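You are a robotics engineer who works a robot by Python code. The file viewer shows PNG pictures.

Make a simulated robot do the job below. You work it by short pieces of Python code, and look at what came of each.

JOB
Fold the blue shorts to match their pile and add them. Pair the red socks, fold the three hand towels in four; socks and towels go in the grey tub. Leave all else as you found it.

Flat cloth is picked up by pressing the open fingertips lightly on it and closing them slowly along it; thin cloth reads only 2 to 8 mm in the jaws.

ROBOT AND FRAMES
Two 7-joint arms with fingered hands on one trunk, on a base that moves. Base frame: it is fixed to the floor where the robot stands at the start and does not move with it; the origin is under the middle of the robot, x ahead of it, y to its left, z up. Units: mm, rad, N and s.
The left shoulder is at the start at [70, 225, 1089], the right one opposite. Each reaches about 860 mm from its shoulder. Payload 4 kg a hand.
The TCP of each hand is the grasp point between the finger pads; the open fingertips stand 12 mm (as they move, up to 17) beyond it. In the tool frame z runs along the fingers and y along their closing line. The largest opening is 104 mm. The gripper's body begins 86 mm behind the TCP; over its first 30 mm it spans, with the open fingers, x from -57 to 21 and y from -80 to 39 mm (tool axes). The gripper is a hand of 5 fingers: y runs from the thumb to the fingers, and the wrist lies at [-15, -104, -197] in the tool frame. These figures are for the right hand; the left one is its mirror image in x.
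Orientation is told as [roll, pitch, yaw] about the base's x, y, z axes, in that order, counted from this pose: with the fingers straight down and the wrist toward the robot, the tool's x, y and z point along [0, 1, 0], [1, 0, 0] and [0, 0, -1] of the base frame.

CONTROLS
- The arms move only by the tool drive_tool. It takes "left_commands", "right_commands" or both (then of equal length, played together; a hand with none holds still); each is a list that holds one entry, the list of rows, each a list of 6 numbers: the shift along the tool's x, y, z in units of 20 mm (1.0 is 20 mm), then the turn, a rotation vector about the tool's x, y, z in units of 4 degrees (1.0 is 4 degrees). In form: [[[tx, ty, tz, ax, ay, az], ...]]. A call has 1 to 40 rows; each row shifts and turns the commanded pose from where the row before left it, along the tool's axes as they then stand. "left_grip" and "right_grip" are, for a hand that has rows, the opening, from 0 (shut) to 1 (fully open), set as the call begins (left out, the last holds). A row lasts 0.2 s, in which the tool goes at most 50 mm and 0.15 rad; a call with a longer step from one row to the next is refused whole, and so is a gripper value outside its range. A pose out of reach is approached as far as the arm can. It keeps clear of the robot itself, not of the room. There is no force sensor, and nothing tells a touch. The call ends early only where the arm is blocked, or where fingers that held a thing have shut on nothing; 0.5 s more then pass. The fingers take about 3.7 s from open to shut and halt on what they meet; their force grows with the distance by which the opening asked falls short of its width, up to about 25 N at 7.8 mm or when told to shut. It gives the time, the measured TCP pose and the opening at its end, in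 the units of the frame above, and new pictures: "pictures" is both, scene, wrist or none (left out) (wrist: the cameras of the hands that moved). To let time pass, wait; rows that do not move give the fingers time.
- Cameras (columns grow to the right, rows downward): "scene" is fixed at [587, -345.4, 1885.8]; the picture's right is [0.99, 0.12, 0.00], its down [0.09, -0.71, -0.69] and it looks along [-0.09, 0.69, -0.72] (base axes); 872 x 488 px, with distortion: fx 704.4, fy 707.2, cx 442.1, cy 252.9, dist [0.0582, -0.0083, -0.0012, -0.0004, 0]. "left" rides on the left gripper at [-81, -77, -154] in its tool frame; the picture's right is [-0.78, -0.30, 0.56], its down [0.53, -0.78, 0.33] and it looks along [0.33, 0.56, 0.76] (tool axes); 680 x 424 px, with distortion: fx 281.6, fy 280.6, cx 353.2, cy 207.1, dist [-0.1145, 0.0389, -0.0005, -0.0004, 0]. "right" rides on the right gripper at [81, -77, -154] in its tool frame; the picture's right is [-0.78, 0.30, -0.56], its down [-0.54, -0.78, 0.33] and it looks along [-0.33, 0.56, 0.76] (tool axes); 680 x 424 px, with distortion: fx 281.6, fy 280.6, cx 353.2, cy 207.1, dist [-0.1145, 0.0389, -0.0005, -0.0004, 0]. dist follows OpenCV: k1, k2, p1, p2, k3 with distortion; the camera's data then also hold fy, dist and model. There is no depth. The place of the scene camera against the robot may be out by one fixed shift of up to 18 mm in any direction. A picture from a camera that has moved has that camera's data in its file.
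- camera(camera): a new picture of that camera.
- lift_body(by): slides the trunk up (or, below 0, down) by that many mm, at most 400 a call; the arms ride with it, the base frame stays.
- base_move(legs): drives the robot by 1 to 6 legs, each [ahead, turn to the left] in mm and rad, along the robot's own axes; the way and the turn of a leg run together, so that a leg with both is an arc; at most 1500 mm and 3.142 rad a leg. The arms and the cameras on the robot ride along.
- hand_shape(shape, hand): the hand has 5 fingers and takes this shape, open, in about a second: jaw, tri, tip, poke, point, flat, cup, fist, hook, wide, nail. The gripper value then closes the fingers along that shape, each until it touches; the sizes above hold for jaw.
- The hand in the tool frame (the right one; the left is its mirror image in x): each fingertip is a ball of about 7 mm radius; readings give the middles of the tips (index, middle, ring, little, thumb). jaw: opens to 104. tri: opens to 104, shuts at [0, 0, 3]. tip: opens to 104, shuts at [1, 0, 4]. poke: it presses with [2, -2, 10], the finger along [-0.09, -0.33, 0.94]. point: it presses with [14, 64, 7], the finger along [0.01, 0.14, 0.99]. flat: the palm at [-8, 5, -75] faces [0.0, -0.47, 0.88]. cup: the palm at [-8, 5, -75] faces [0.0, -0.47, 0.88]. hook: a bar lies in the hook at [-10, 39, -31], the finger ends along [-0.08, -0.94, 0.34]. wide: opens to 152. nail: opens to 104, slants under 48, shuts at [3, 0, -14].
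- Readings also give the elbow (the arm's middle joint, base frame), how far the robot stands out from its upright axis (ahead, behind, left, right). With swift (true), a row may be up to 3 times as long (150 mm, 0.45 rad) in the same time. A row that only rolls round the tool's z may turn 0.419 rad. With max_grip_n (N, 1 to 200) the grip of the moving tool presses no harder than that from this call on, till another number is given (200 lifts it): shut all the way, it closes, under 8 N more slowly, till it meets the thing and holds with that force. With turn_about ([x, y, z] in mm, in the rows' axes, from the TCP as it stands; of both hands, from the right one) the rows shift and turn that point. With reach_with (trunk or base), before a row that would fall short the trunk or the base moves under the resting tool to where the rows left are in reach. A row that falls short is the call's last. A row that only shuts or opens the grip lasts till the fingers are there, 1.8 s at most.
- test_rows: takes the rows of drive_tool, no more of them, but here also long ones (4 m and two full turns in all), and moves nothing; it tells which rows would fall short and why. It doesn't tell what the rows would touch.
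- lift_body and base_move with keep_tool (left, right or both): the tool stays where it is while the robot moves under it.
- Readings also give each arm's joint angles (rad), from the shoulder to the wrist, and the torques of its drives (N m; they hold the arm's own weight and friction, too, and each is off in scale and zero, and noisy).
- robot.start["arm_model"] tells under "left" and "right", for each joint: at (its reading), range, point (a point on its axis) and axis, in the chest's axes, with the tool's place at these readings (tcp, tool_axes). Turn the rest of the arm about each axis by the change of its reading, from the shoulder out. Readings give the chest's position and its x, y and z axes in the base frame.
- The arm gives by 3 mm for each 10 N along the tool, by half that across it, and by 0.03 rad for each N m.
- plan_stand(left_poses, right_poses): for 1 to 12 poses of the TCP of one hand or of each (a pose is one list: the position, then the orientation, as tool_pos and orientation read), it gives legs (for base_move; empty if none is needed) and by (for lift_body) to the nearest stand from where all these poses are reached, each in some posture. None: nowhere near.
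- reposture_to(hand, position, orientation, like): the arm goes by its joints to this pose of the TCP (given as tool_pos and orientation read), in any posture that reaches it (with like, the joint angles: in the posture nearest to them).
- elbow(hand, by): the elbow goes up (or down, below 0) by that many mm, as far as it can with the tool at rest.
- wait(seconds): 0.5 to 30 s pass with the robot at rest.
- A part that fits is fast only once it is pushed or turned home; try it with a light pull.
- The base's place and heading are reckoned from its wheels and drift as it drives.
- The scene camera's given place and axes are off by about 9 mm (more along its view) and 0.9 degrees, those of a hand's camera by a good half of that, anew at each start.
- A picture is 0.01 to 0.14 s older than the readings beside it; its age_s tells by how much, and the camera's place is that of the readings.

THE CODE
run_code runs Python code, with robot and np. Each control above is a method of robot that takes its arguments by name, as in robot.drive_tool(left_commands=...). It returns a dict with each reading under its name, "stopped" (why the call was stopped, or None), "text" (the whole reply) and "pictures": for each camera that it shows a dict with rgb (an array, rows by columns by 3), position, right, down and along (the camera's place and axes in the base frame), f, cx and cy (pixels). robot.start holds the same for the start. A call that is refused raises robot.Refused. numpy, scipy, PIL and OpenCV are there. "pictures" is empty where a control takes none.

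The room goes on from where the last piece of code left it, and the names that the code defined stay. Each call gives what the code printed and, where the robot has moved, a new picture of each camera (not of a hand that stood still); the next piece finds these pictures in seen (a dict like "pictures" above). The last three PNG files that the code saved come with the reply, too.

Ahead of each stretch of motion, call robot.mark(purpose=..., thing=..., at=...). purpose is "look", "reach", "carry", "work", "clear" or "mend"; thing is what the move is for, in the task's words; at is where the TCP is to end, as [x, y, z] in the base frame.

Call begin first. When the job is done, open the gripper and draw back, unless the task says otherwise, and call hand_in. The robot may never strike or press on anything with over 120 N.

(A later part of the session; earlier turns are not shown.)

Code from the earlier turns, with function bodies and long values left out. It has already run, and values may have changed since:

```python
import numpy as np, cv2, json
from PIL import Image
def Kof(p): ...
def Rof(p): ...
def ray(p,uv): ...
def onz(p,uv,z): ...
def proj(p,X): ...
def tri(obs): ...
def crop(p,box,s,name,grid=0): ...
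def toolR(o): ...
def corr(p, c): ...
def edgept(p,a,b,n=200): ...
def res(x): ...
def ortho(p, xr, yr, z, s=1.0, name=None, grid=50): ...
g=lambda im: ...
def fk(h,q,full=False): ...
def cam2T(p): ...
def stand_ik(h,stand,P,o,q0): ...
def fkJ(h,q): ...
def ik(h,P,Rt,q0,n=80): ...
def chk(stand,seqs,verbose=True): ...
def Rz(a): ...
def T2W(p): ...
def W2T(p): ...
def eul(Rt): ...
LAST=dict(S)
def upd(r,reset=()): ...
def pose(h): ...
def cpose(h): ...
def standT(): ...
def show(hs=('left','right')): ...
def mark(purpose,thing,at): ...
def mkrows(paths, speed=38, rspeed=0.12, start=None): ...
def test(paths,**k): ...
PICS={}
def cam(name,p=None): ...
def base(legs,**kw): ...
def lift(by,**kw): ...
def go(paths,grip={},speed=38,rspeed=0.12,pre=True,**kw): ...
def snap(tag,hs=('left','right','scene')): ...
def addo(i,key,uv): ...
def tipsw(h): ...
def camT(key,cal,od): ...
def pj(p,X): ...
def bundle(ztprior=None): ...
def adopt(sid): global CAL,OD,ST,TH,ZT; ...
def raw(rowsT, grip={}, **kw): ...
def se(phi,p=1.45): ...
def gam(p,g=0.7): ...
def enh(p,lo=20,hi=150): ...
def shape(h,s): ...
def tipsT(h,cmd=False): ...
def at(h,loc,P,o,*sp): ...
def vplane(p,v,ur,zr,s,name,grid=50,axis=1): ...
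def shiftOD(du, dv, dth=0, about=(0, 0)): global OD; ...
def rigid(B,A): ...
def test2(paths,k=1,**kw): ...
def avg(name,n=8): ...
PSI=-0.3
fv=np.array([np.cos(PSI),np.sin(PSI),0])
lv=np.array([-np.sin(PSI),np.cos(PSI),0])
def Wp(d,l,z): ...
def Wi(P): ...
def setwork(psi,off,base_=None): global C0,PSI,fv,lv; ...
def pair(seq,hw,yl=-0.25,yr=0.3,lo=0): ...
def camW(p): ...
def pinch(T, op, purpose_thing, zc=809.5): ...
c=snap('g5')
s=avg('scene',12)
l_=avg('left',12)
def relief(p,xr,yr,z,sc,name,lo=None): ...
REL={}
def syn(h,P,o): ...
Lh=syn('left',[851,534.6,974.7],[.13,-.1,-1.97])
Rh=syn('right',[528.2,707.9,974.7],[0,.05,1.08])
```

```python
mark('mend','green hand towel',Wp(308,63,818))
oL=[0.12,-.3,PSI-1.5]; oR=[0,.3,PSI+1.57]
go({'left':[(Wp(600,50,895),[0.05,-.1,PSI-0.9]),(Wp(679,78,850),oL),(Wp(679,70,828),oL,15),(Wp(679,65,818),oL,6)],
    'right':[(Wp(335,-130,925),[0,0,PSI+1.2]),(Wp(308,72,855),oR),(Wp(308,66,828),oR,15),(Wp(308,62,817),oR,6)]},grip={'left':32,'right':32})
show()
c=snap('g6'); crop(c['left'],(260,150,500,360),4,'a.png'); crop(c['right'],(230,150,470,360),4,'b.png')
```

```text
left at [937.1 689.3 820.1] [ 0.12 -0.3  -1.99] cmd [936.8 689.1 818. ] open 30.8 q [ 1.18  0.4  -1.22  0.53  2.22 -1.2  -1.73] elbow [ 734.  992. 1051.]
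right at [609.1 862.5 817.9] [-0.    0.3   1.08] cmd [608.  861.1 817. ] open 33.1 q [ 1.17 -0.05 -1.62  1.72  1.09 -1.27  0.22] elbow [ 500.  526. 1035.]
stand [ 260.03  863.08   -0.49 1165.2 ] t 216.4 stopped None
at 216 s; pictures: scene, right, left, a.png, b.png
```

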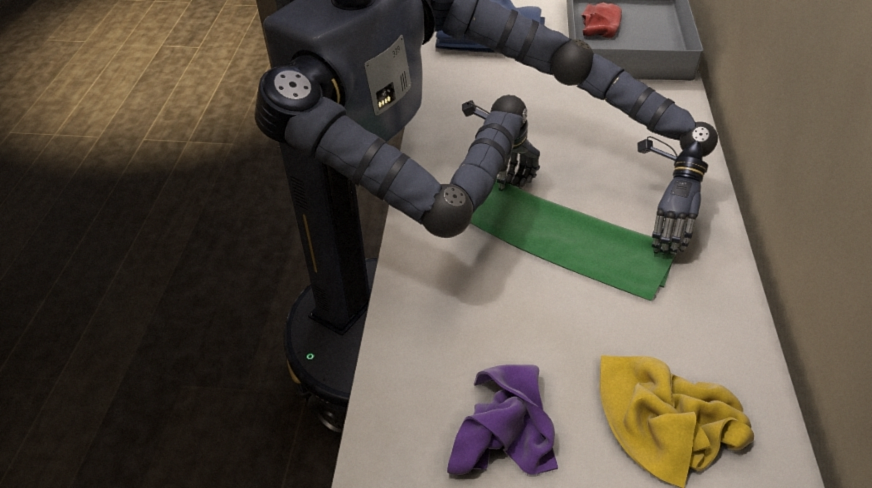

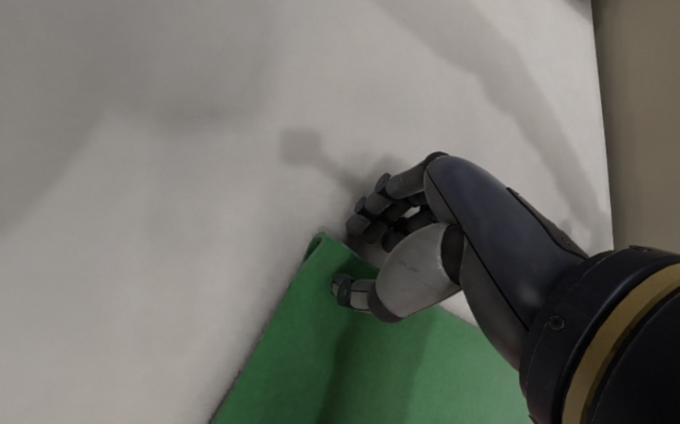

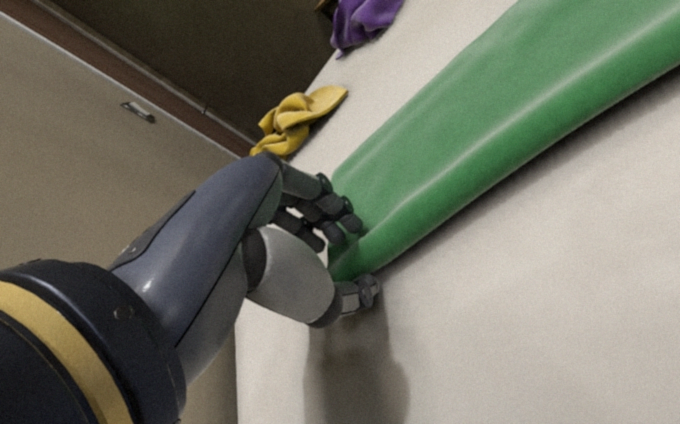

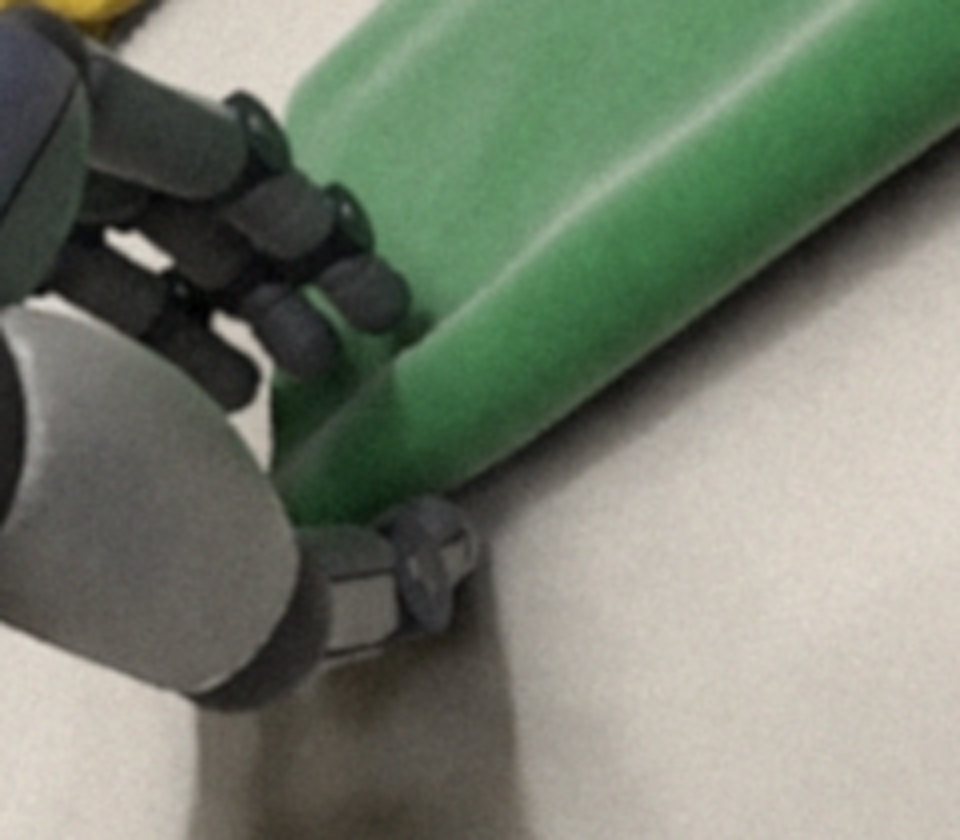

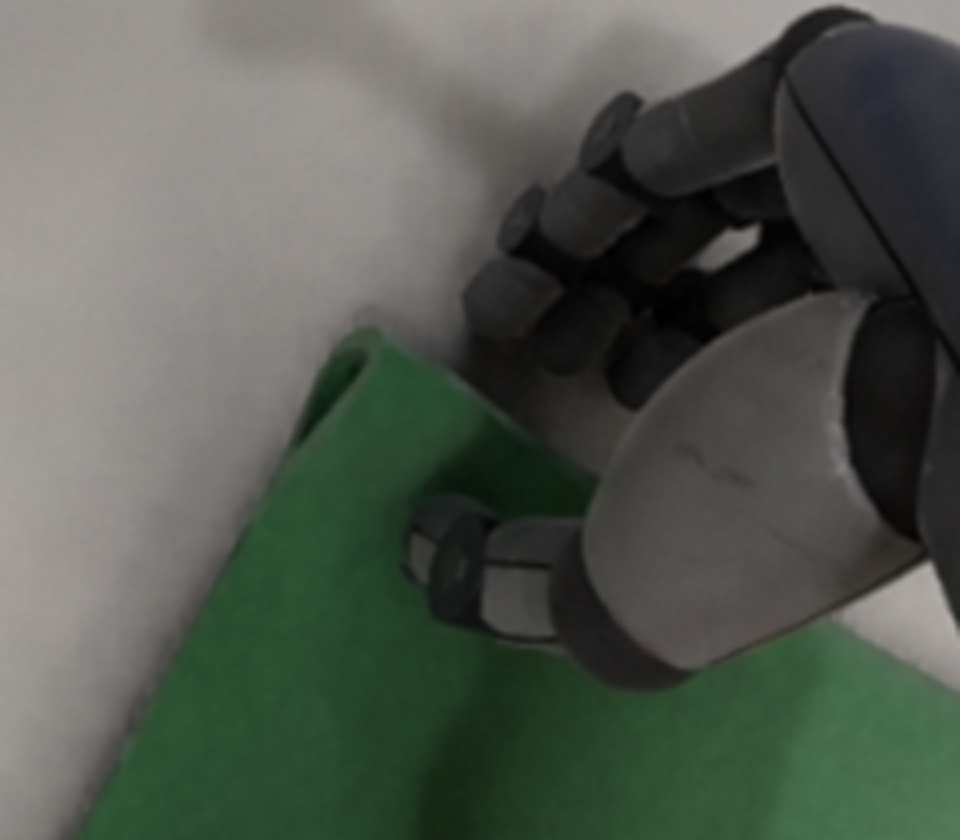

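```python
raw({'left':[-lv*1.2]*7,'right':[-lv*1.0]*7},grip={'left':0,'right':0})
for h in('left','right'): print(h,np.array(LAST[h+'_fingertips'])[:,1])
mark('mend','green hand towel',Wp(305,140,985))
pth={'left':[(Wp(679,60,855),None,12),(Wp(676,100,940),[0.12,-.15,PSI-1.5],24),(Wp(676,140,985),[0.12,0,PSI-1.5],24)],'right':[(Wp(308,58,855),None,12),(Wp(305,100,940),[0,.1,PSI+1.57],24),(Wp(305,140,985),[0,-.1,PSI+1.57],24)]}
go(pth); show()
for h in('left','right'): print(h,np.array(LAST[h+'_fingertips'])[:,1])
c=snap('g7')
```

```text
left [ 4.4  5.1 -0.2  2.1 -9.9]
right [  1.7   2.5  -0.6   2.4 -12.1]
left at [970.2 758.  984.3] [ 0.12 -0.01 -1.99] cmd [969.4 756.7 985. ] open 0.0 q [ 1.54  0.58 -1.41  0.81  2.06 -1.37 -1.36] elbow [ 757. 1043. 1158.]
right at [642.6 932.5 984. ] [-0.   -0.1   1.09] cmd [642.1 931.3 985. ] open 0.0 q [ 1.5  -0.06 -1.5   1.83  1.27 -0.96  0.37] elbow [ 523.  516. 1142.]
stand [ 260.03  863.08   -0.49 1164.3 ] t 221.1 stopped None
left [  4.6   5.2  -0.2   2.1 -10.3]
right [ 4.1  3.1 -0.6  2.4 -9.2]
at 222 s; pictures: scene, right, left
```

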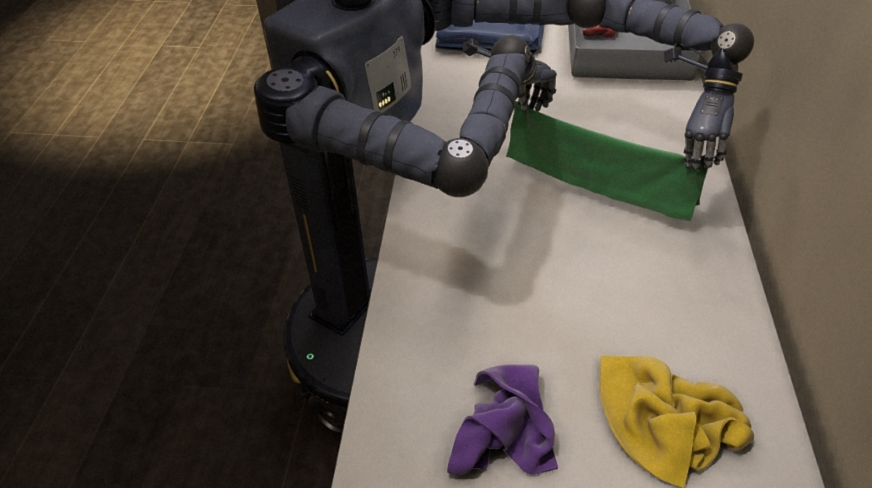

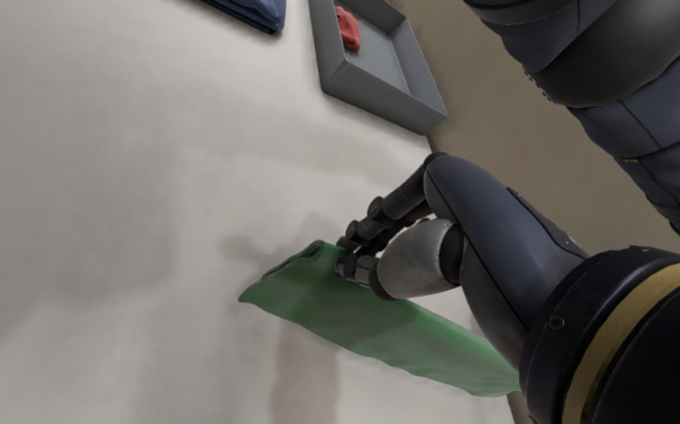

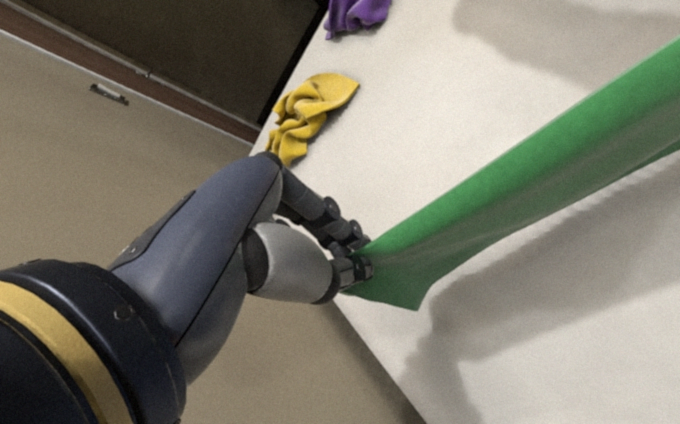

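```python
s=avg('scene',6); crop(enh(s,0,200),(660,150,730,230),12,'a.png',5); crop(c['right'],(220,220,360,320),8,'b.png',10)
for nm,ob in(('far back',[(c['left'],(417,310)),(s,(698.5,205))]),('far front',[(c['right'],(505,396)),(s,(690.5,220))]),('near front',[(c['right'],(238.5,300)),(s,(507,155))])):
    X,e=tri(ob); print(nm,Wi(X).round(),np.round(e,1))
seq=[(138,965,.05,.1,14),(118,940,.15,.15,16),(0,842,.35,.35,20),(-45,820,.45,.45,12),(-75,817,.5,.5,12)]
pth={'left':[(Wp(674,l,z),[0.15,pl,PSI-1.5],sp) for l,z,pl,pr,sp in seq],'right':[(Wp(302,l,z),[0,-pr,PSI+1.57],sp) for l,z,pl,pr,sp in seq]}
test2(pth)
```

```text
far back [712. 170. 859.] [0.8 0.8]
far front [715. 135. 855.] [9.2 9.2]
near front [277. 120. 842.] [2.7 2.7]
19 rows: every row is in reach
at 223 s; pictures: scene, a.png, b.png
```

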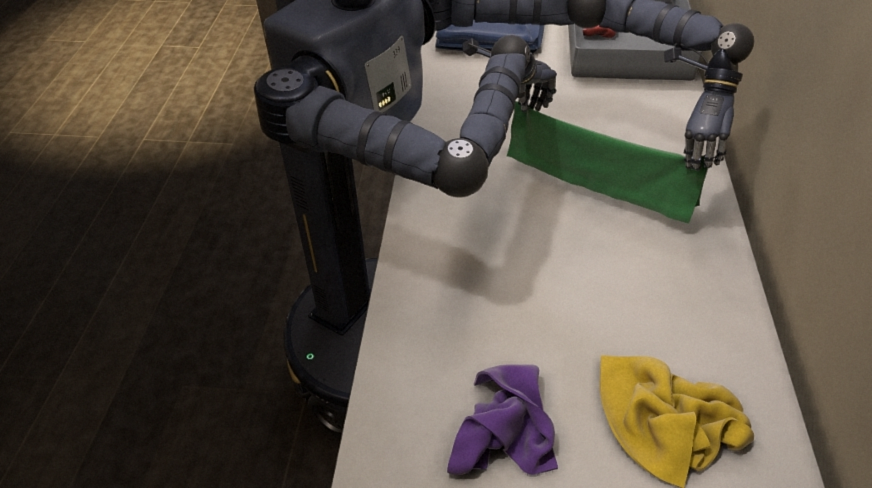

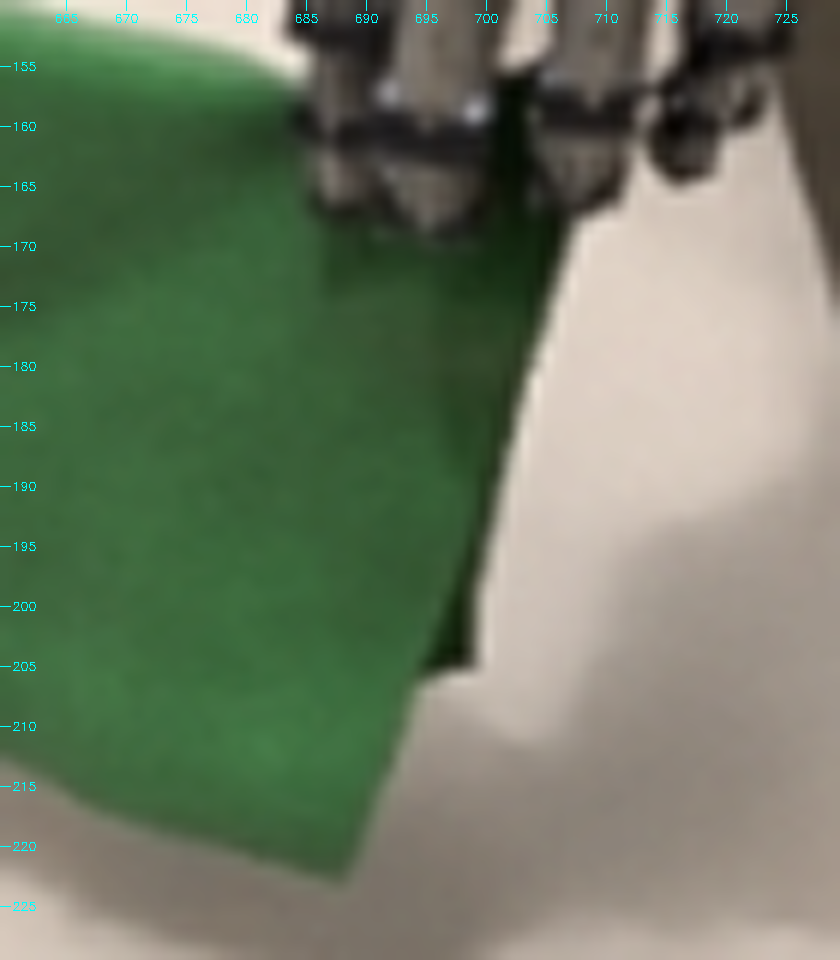

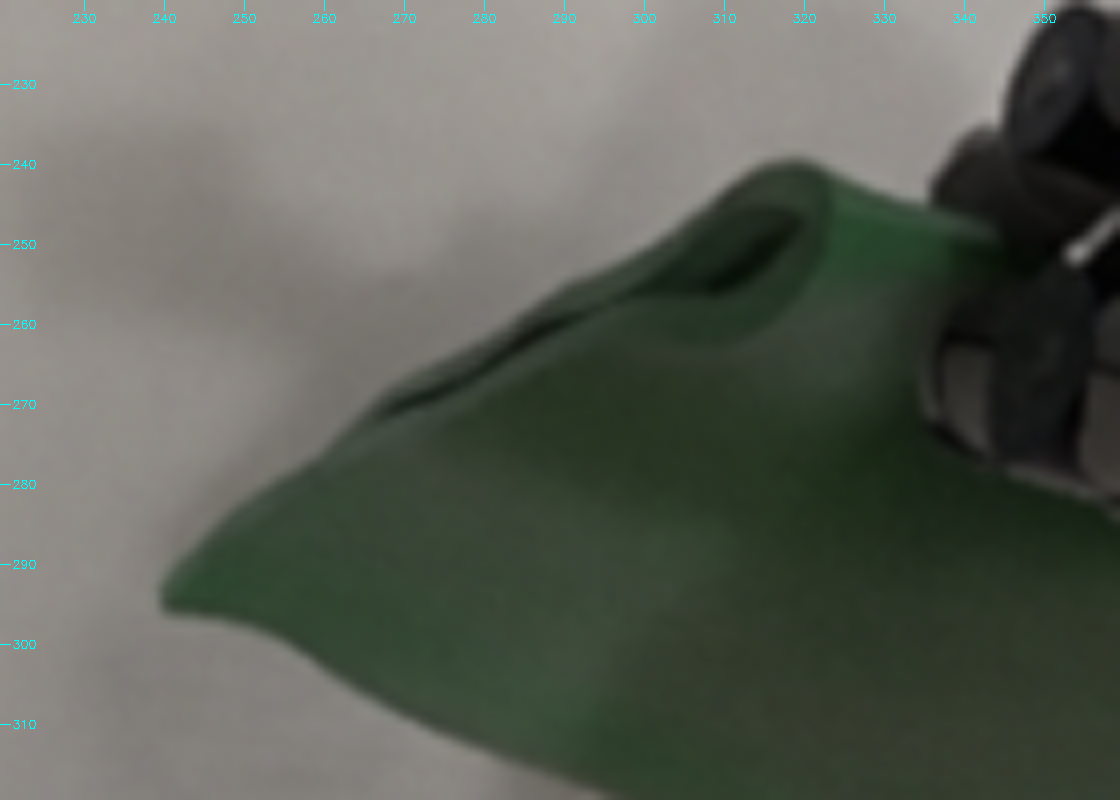

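```python
seq=[(134,965,.05,.1,14),(105,940,.15,.15,18),(-5,842,.35,.35,20),(-48,820,.45,.45,12),(-75,817,.5,.5,12)]
pth={'left':[(Wp(674,l,z),[0.15,pl,PSI-1.5],sp) for l,z,pl,pr,sp in seq],'right':[(Wp(302,l,z),[0,-pr,PSI+1.57],sp) for l,z,pl,pr,sp in seq]}
mark('mend','green hand towel',Wp(302,-75,817))
go(pth); show()
c=snap('g8'); ortho(camW(c['scene']),(240,780),(-150,130),806,2.2,'a.png',25);
```

```text
left at [866.4 568.  817.3] [ 0.15  0.5  -1.98] cmd [866.5 567.9 817. ] open 0.0 q [ 1.39 -0.17 -1.7   0.34  1.67 -1.18 -1.09] elbow [ 671.  817. 1103.]
right at [538.7 742.7 817.6] [-0.   -0.5   1.09] cmd [538.3 743.  817. ] open 0.0 q [ 1.25  0.77 -2.05  2.15  0.93  0.    0.01] elbow [ 319.  332. 1077.]
stand [ 260.03  863.08   -0.49 1164.  ] t 227.6 stopped None
at 228 s; pictures: scene, right, left, a.png
```

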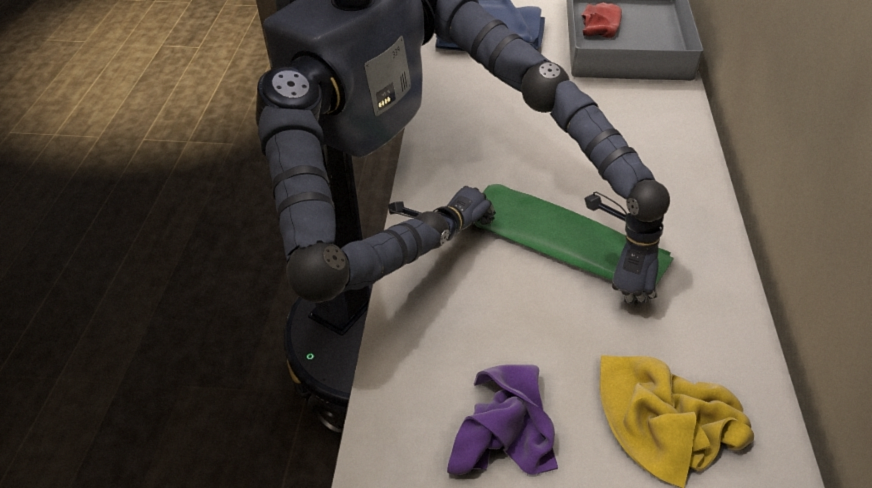

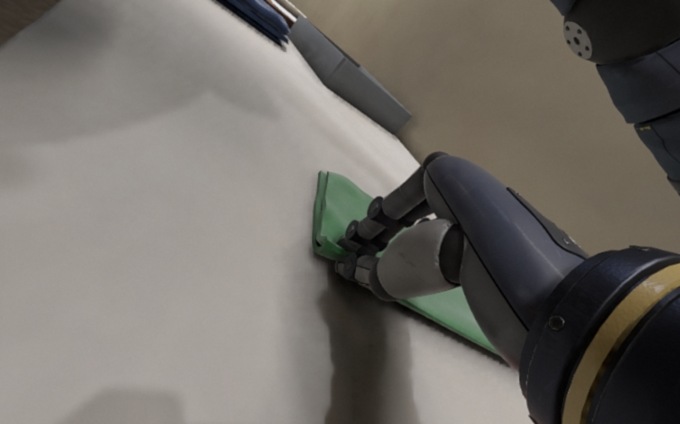

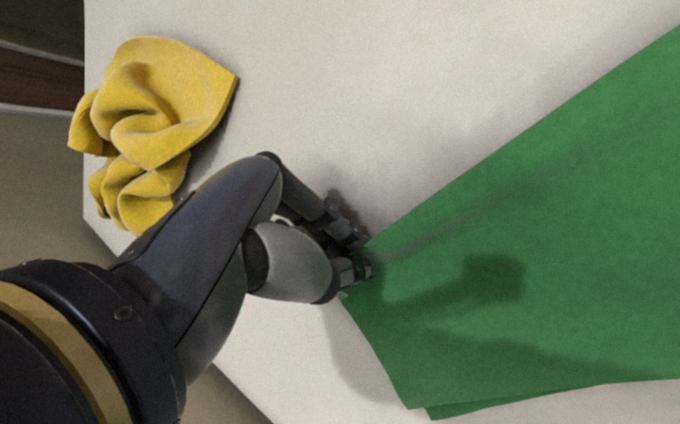

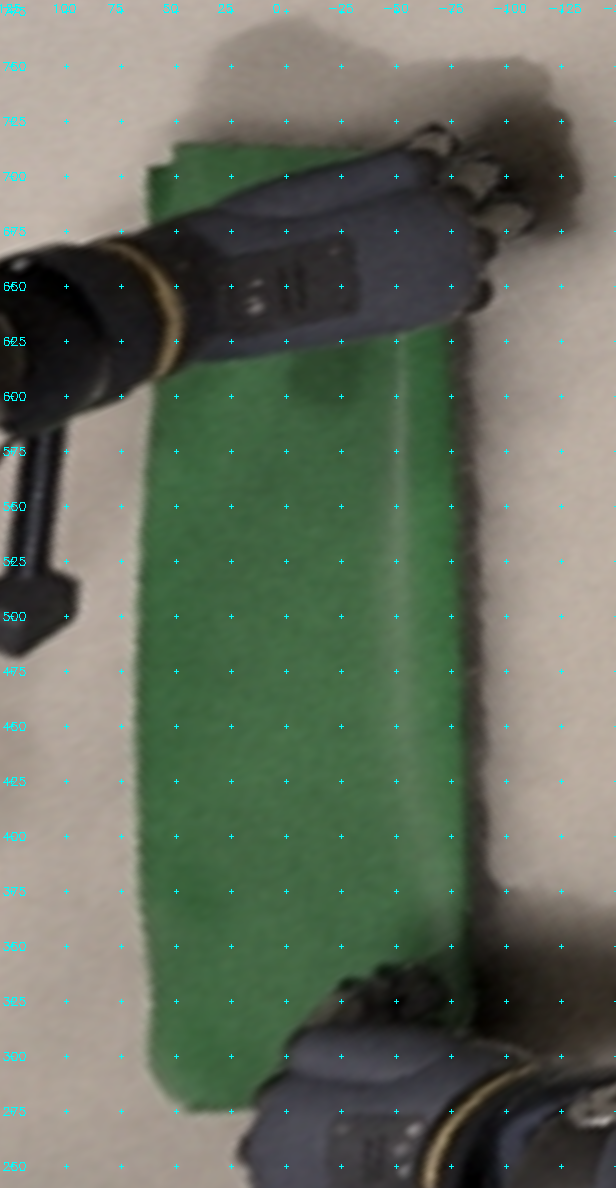

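```python
mark('clear','green hand towel',Wp(495,-15,880))
raw({'left':[-lv*2.5-fv*.5+[0,0,.9]]*6,'right':[-lv*2.5+[0,0,.9]]*6},grip={'left':26,'right':26})
go({'left':[(Wp(668,-92,852),None,15),(Wp(590,-40,900),[0,0.1,PSI-0.9]),(Wp(495,-20,875),[0,0,PSI])],
    'right':[(Wp(304,-97,855),None,15),(Wp(350,-230,930),[0,-.1,PSI+1.0]),(Wp(420,-400,960),[0,0,PSI+0.3])]},grip={'left':54,'right':36})
show()
c=snap('g9')
Image.fromarray(np.hstack([cv2.cvtColor(cv2.imread((ortho(camW(c[h]),(240,780),(-150,130),806,2.2,'t.png',25),'t.png')[1]),cv2.COLOR_BGR2RGB) for h in('scene','left')])).save('a.png')
```

```text
left at [735.3 701.  874.8] [-0.01 -0.   -0.49] cmd [734.4 700.7 875. ] open 54.5 q [ 1.44  0.61 -1.74  2.08  0.7  -1.39  1.6 ] elbow [ 754. 1053. 1123.]
right at [490.7 400.  959.4] [-0.   -0.   -0.19] cmd [489.4 400.7 960. ] open 36.1 q [ 1.56  1.56 -1.6   2.35  1.2  -0.99  0.6 ] elbow [  83.  331. 1164.]
stand [ 260.03  863.08   -0.49 1164.4 ] t 233.1 stopped None
at 233 s; pictures: scene, right, left, t.png, a.png
```

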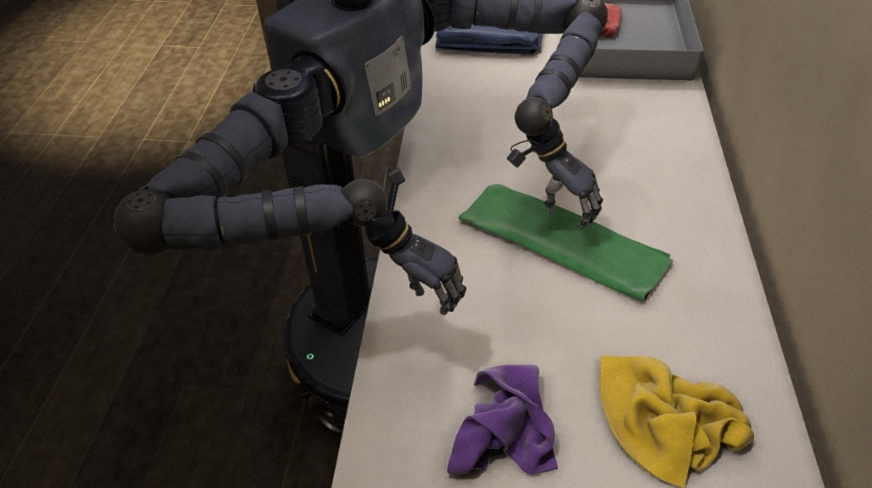

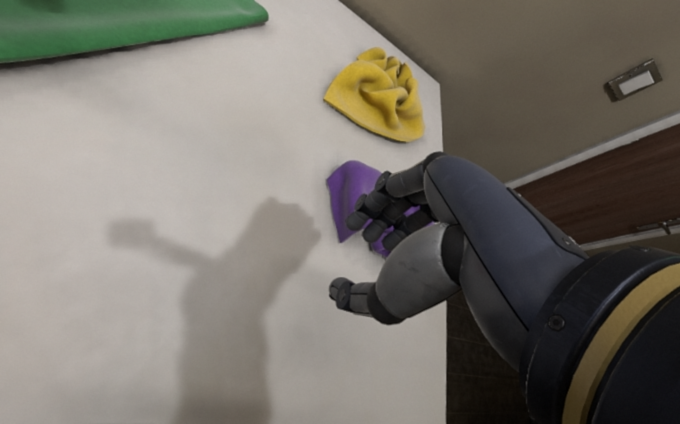

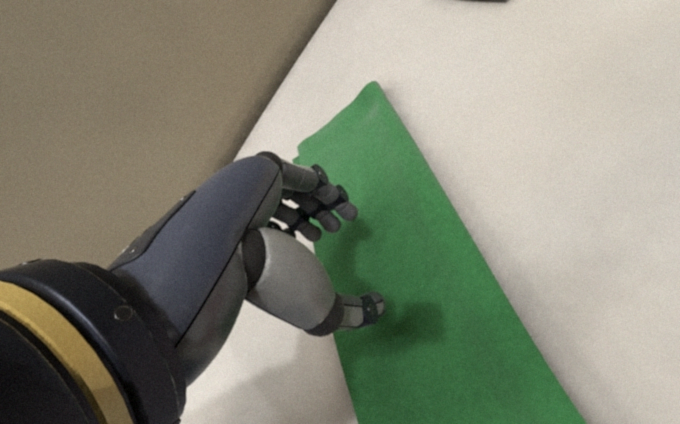

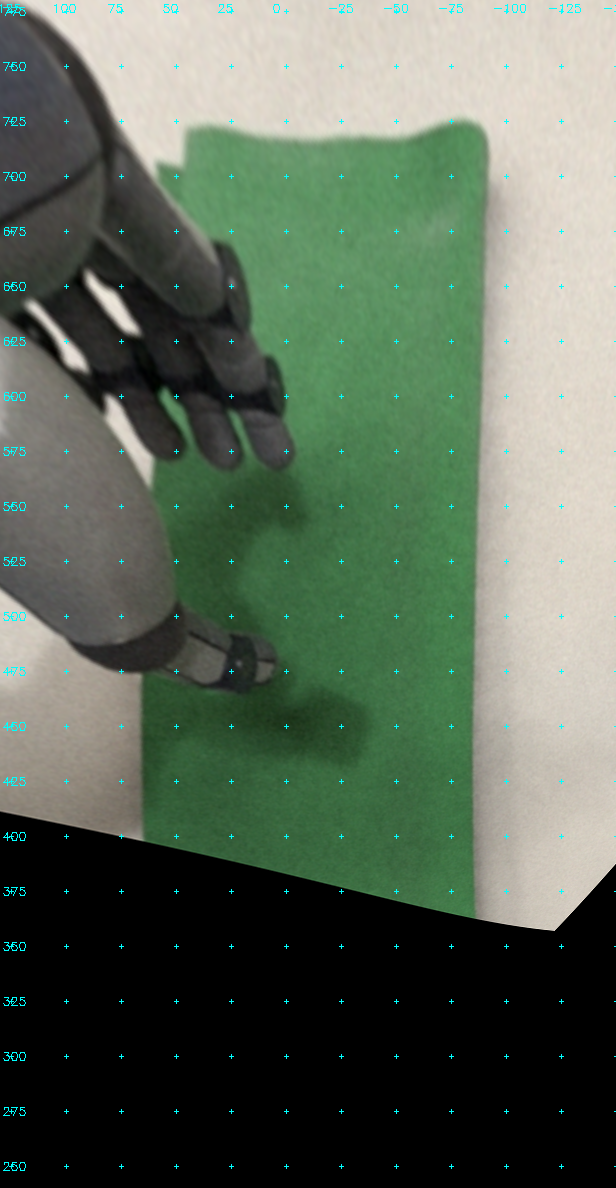

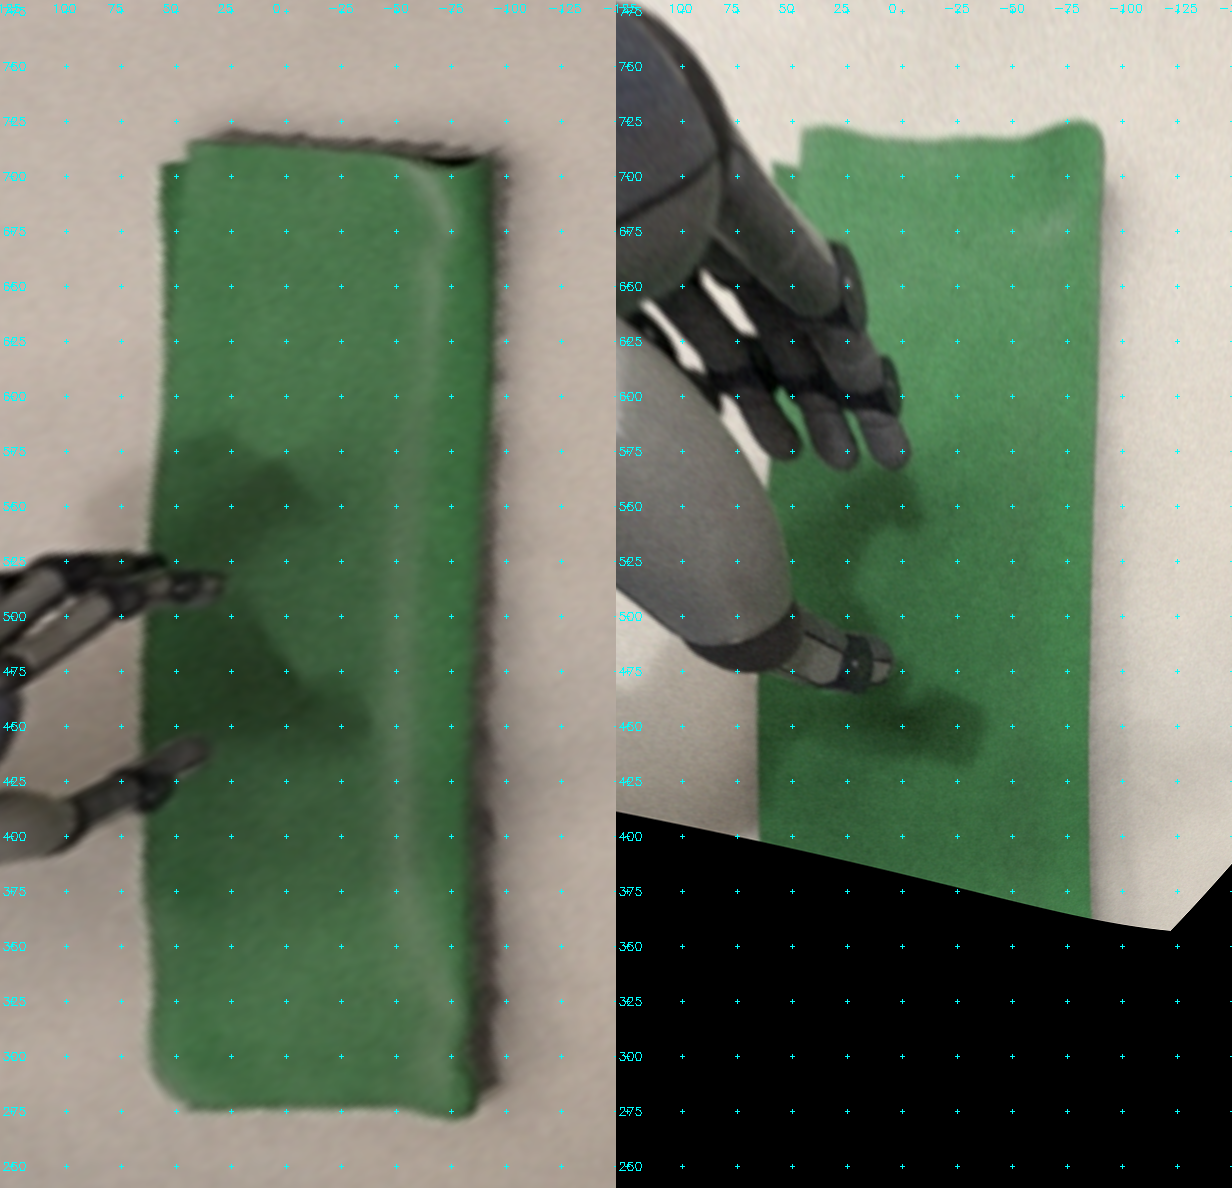

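```python
P=Wp(502,-18,0)
mark('reach','green hand towel',[*P[:2],812])
pinch({'left':(P,[0,-.01,PSI-0.015])},58,'green hand towel',zc=812.5)
mark('work','green hand towel',[800,850,1090])
go({'left':[(P+[0,0,855],None,12),(P+[15,20,990],None,26),([800,830,1090],[0,-.1,-0.25],32)]})
show(('left',)); c=snap('g10')
```

```text
pressed {'left': np.float64(4.4)}
left tips y [  1.4   1.2   0.2   2.4 -17.6]
left at [ 799.8  832.3 1089.2] [-0.01 -0.1  -0.25] cmd [ 800.  830. 1090.] open 0.0 q [ 1.82  1.01 -1.45  2.23  1.13 -1.64  1.4 ] elbow [ 717. 1181. 1214.]
stand [ 260.03  863.08   -0.49 1165.1 ] t 243.6 stopped None
at 244 s; pictures: scene, left
```

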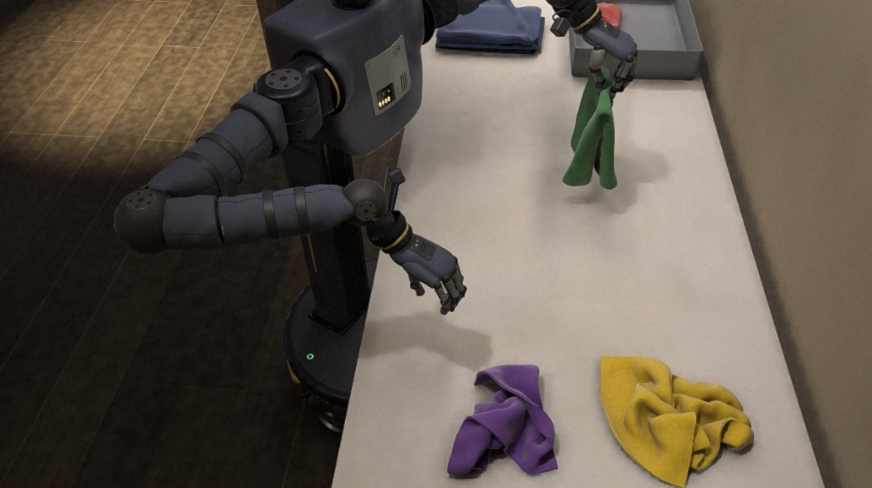

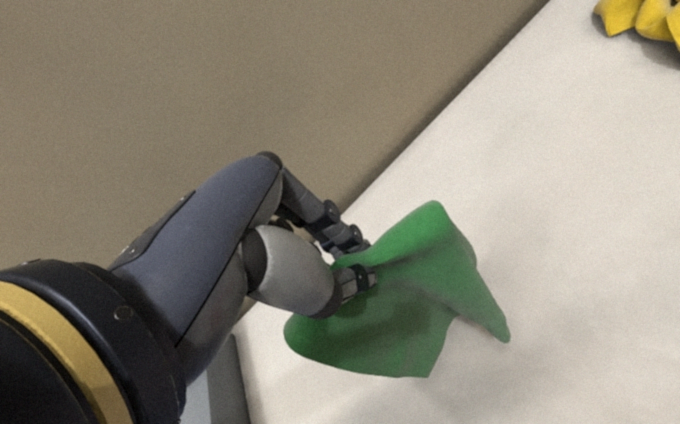

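```python
s=avg('scene',6); crop(enh(s,0,180),(540,50,660,210),7,'a.png',10); crop(enh(avg('left',6),0,200),(270,180,530,400),5,'b.png',20); print(PICS['g10'].keys()); crop(c['right'],(0,0,680,424),1.5,'c.png')
l_=c['left']
for nm,ob in(('near bottom corner',[(l_,(429,377)),(s,(564,180))]),('far bottom',[(l_,(508,341)),(s,(614,188))]),('ridge end',[(l_,(436,202)),(s,(606,92))])):
    X,e=tri(ob); print(nm,X.round(),(Rz(-0.25).T@(X-pose('left')[0])).round(),np.round(e,1))
```

```text
dict_keys(['left', 'right', 'scene'])
near bottom corner [764. 961. 749.] [ -66.  116. -340.] [10. 10.]
far bottom [788. 809. 859.] [  -5.  -25. -230.] [55.4 55.4]
ridge end [ 776.  772. 1118.] [ -8. -64.  29.] [8.6 8.6]
at 247 s; pictures: a.png, b.png, c.png
```

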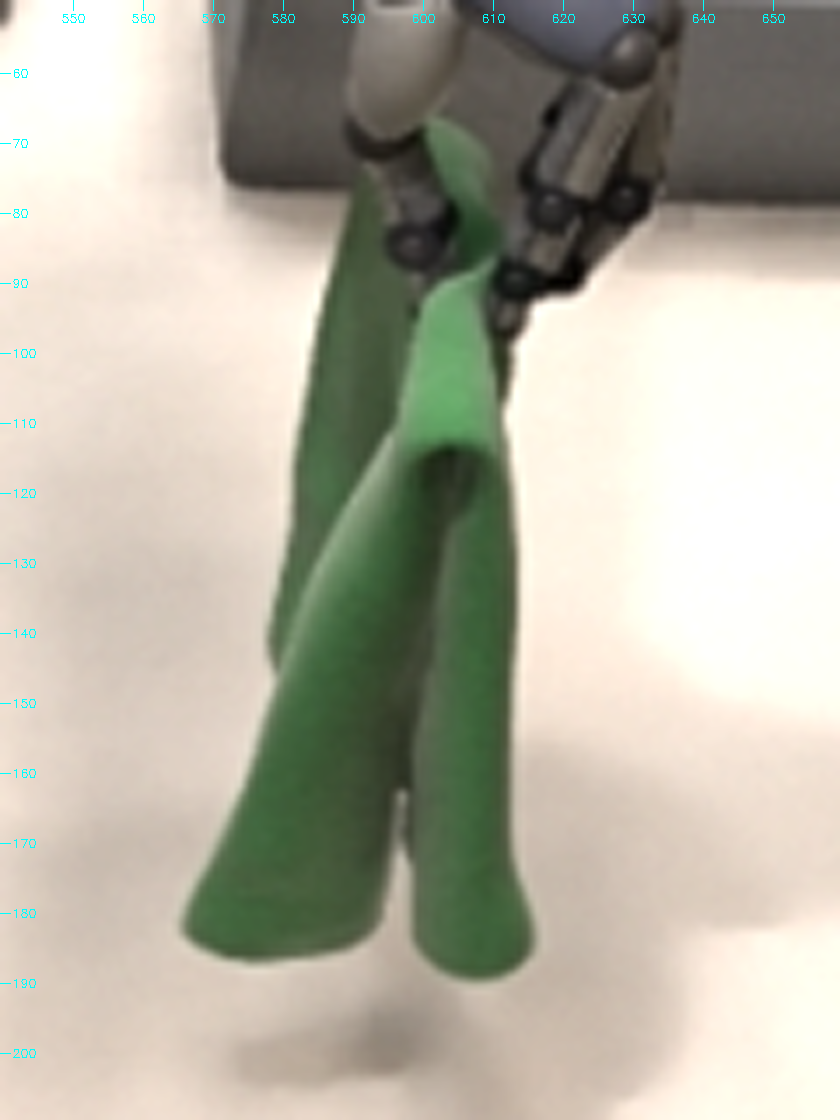

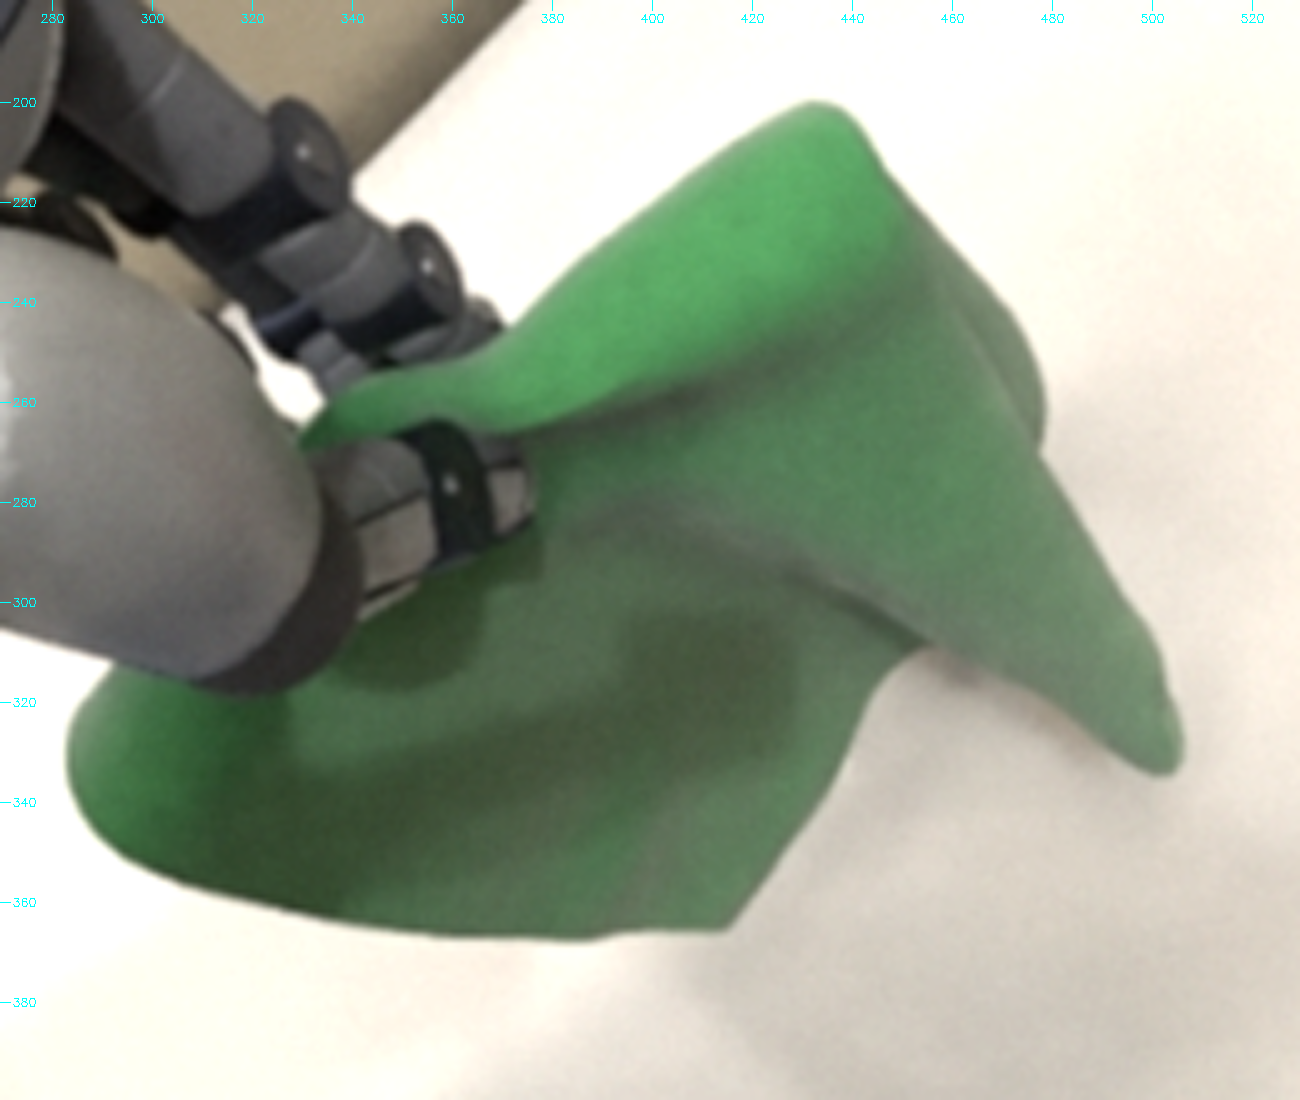

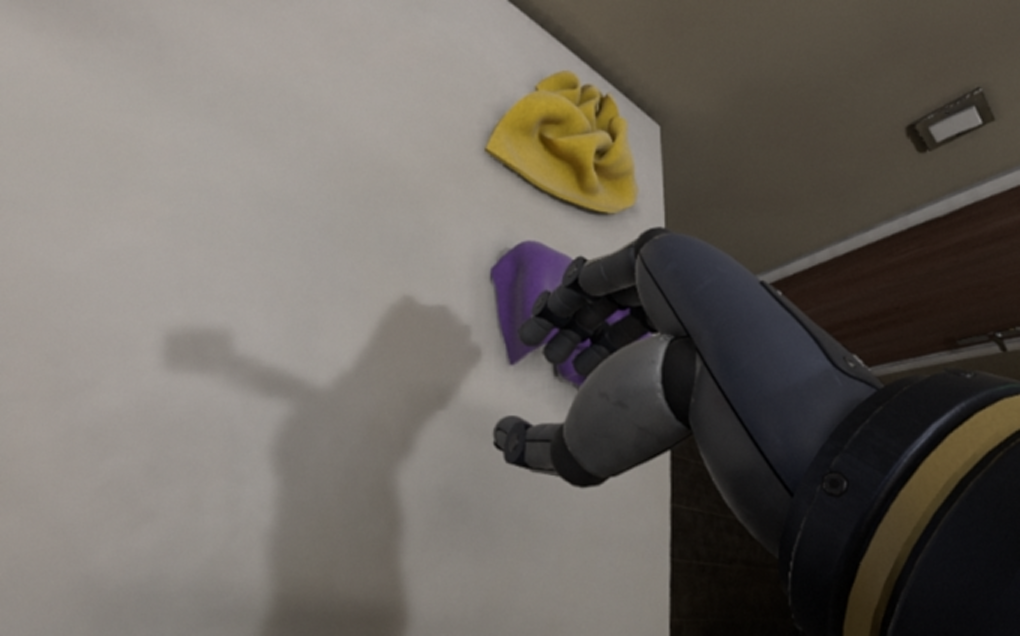

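```python
mark('carry','green hand towel',[875,1422,830])
pth={'left':[([900,1150,1120],[0,-.4,-0.05]),([1020,1385,1120],[0,-.6,0]),([1062,1422,1060],[0,-.6,0],25)]}
go(pth,speed=36); show(('left',))
c=snap('g11',('left','scene')); crop(enh(c['scene'],0,200),(560,0,740,90),7,'a.png')
```

```text
left at [1061.  1424.5 1056. ] [-0.  -0.6  0. ] cmd [1062. 1422. 1060.] open 0.0 q [ 1.96  1.66 -1.9   0.87  2.2  -0.46 -0.74] elbow [ 574. 1327. 1155.]
stand [ 260.03  863.08   -0.49 1165.2 ] t 252.1 stopped None
at 252 s; pictures: scene, left, a.png
```

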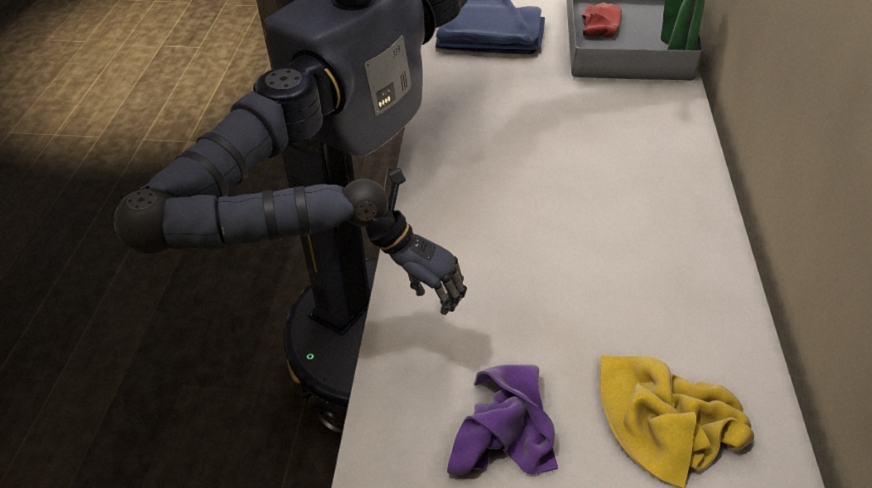

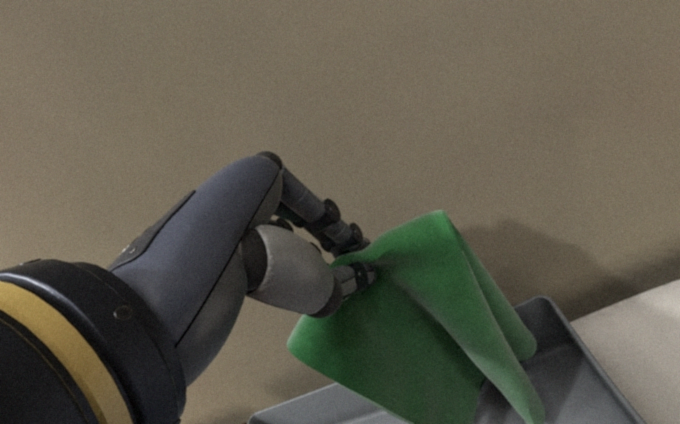

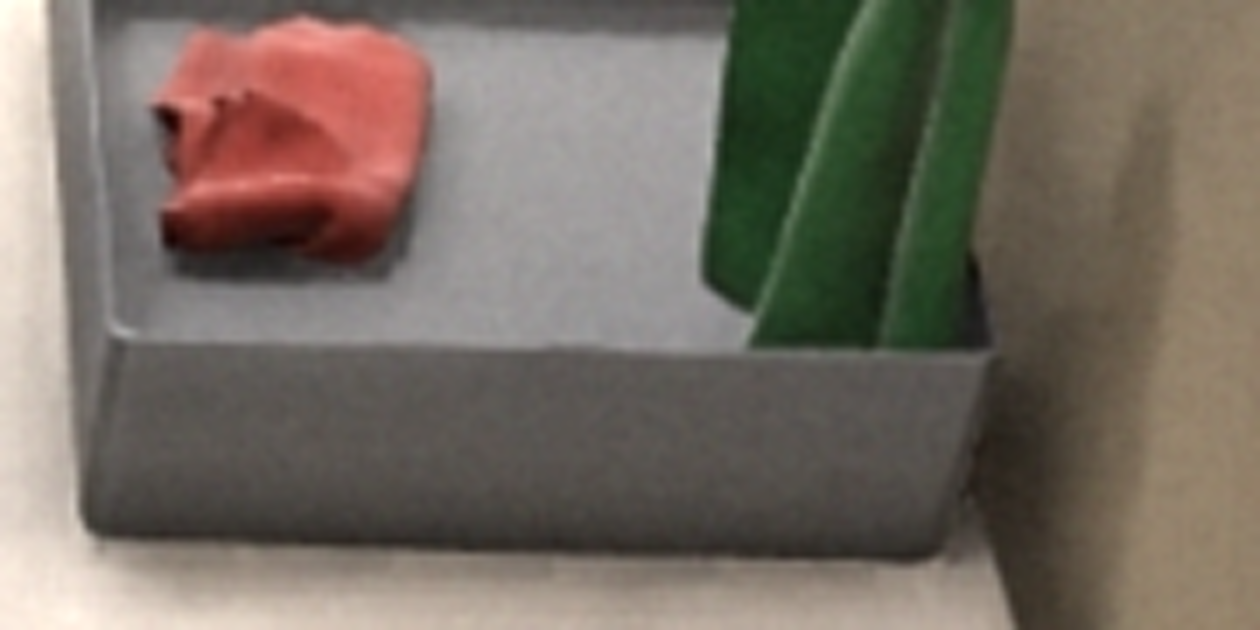

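```python
pth={'left':[([1070,1423,1022],[0,-.6,0],16),([1046,1423,995],[0,-.58,0],16),([925,1423,882],[0,-.4,0],20),([886,1423,842],[0,-.3,0],15),([876,1423,829],[0,-.27,0],7)]}
go(pth); show(('left',))
c=snap('g12',('left','scene'))
mark('clear','green hand towel',[800,1470,1000])
go({'left':[([874,1423,834],[0,-.2,0],1.3),([872,1423,860],[0,-.15,0],10),([850,1440,940],[0,-.1,0],28),([810,1480,1000],[0,0,-0.2],35)]},grip={'left':34})
c=snap('g13',('left','scene')); ortho(c['left'],(760,1130),(1300,1600),818,3,'a.png',25); crop(enh(c['scene'],0,200),(560,0,740,90),7,'b.png')
```

```text
left at [ 877.6 1423.2  830.8] [-0.   -0.28  0.  ] cmd [ 876. 1423.  829.] open 0.0 q [ 1.77  2.03 -2.2   1.3   2.35 -0.26 -0.85] elbow [ 456. 1359. 1128.]
stand [ 260.12  862.98   -0.49 1165.5 ] t 258.9 stopped None
at 262 s; pictures: scene, left, a.png, b.png
```

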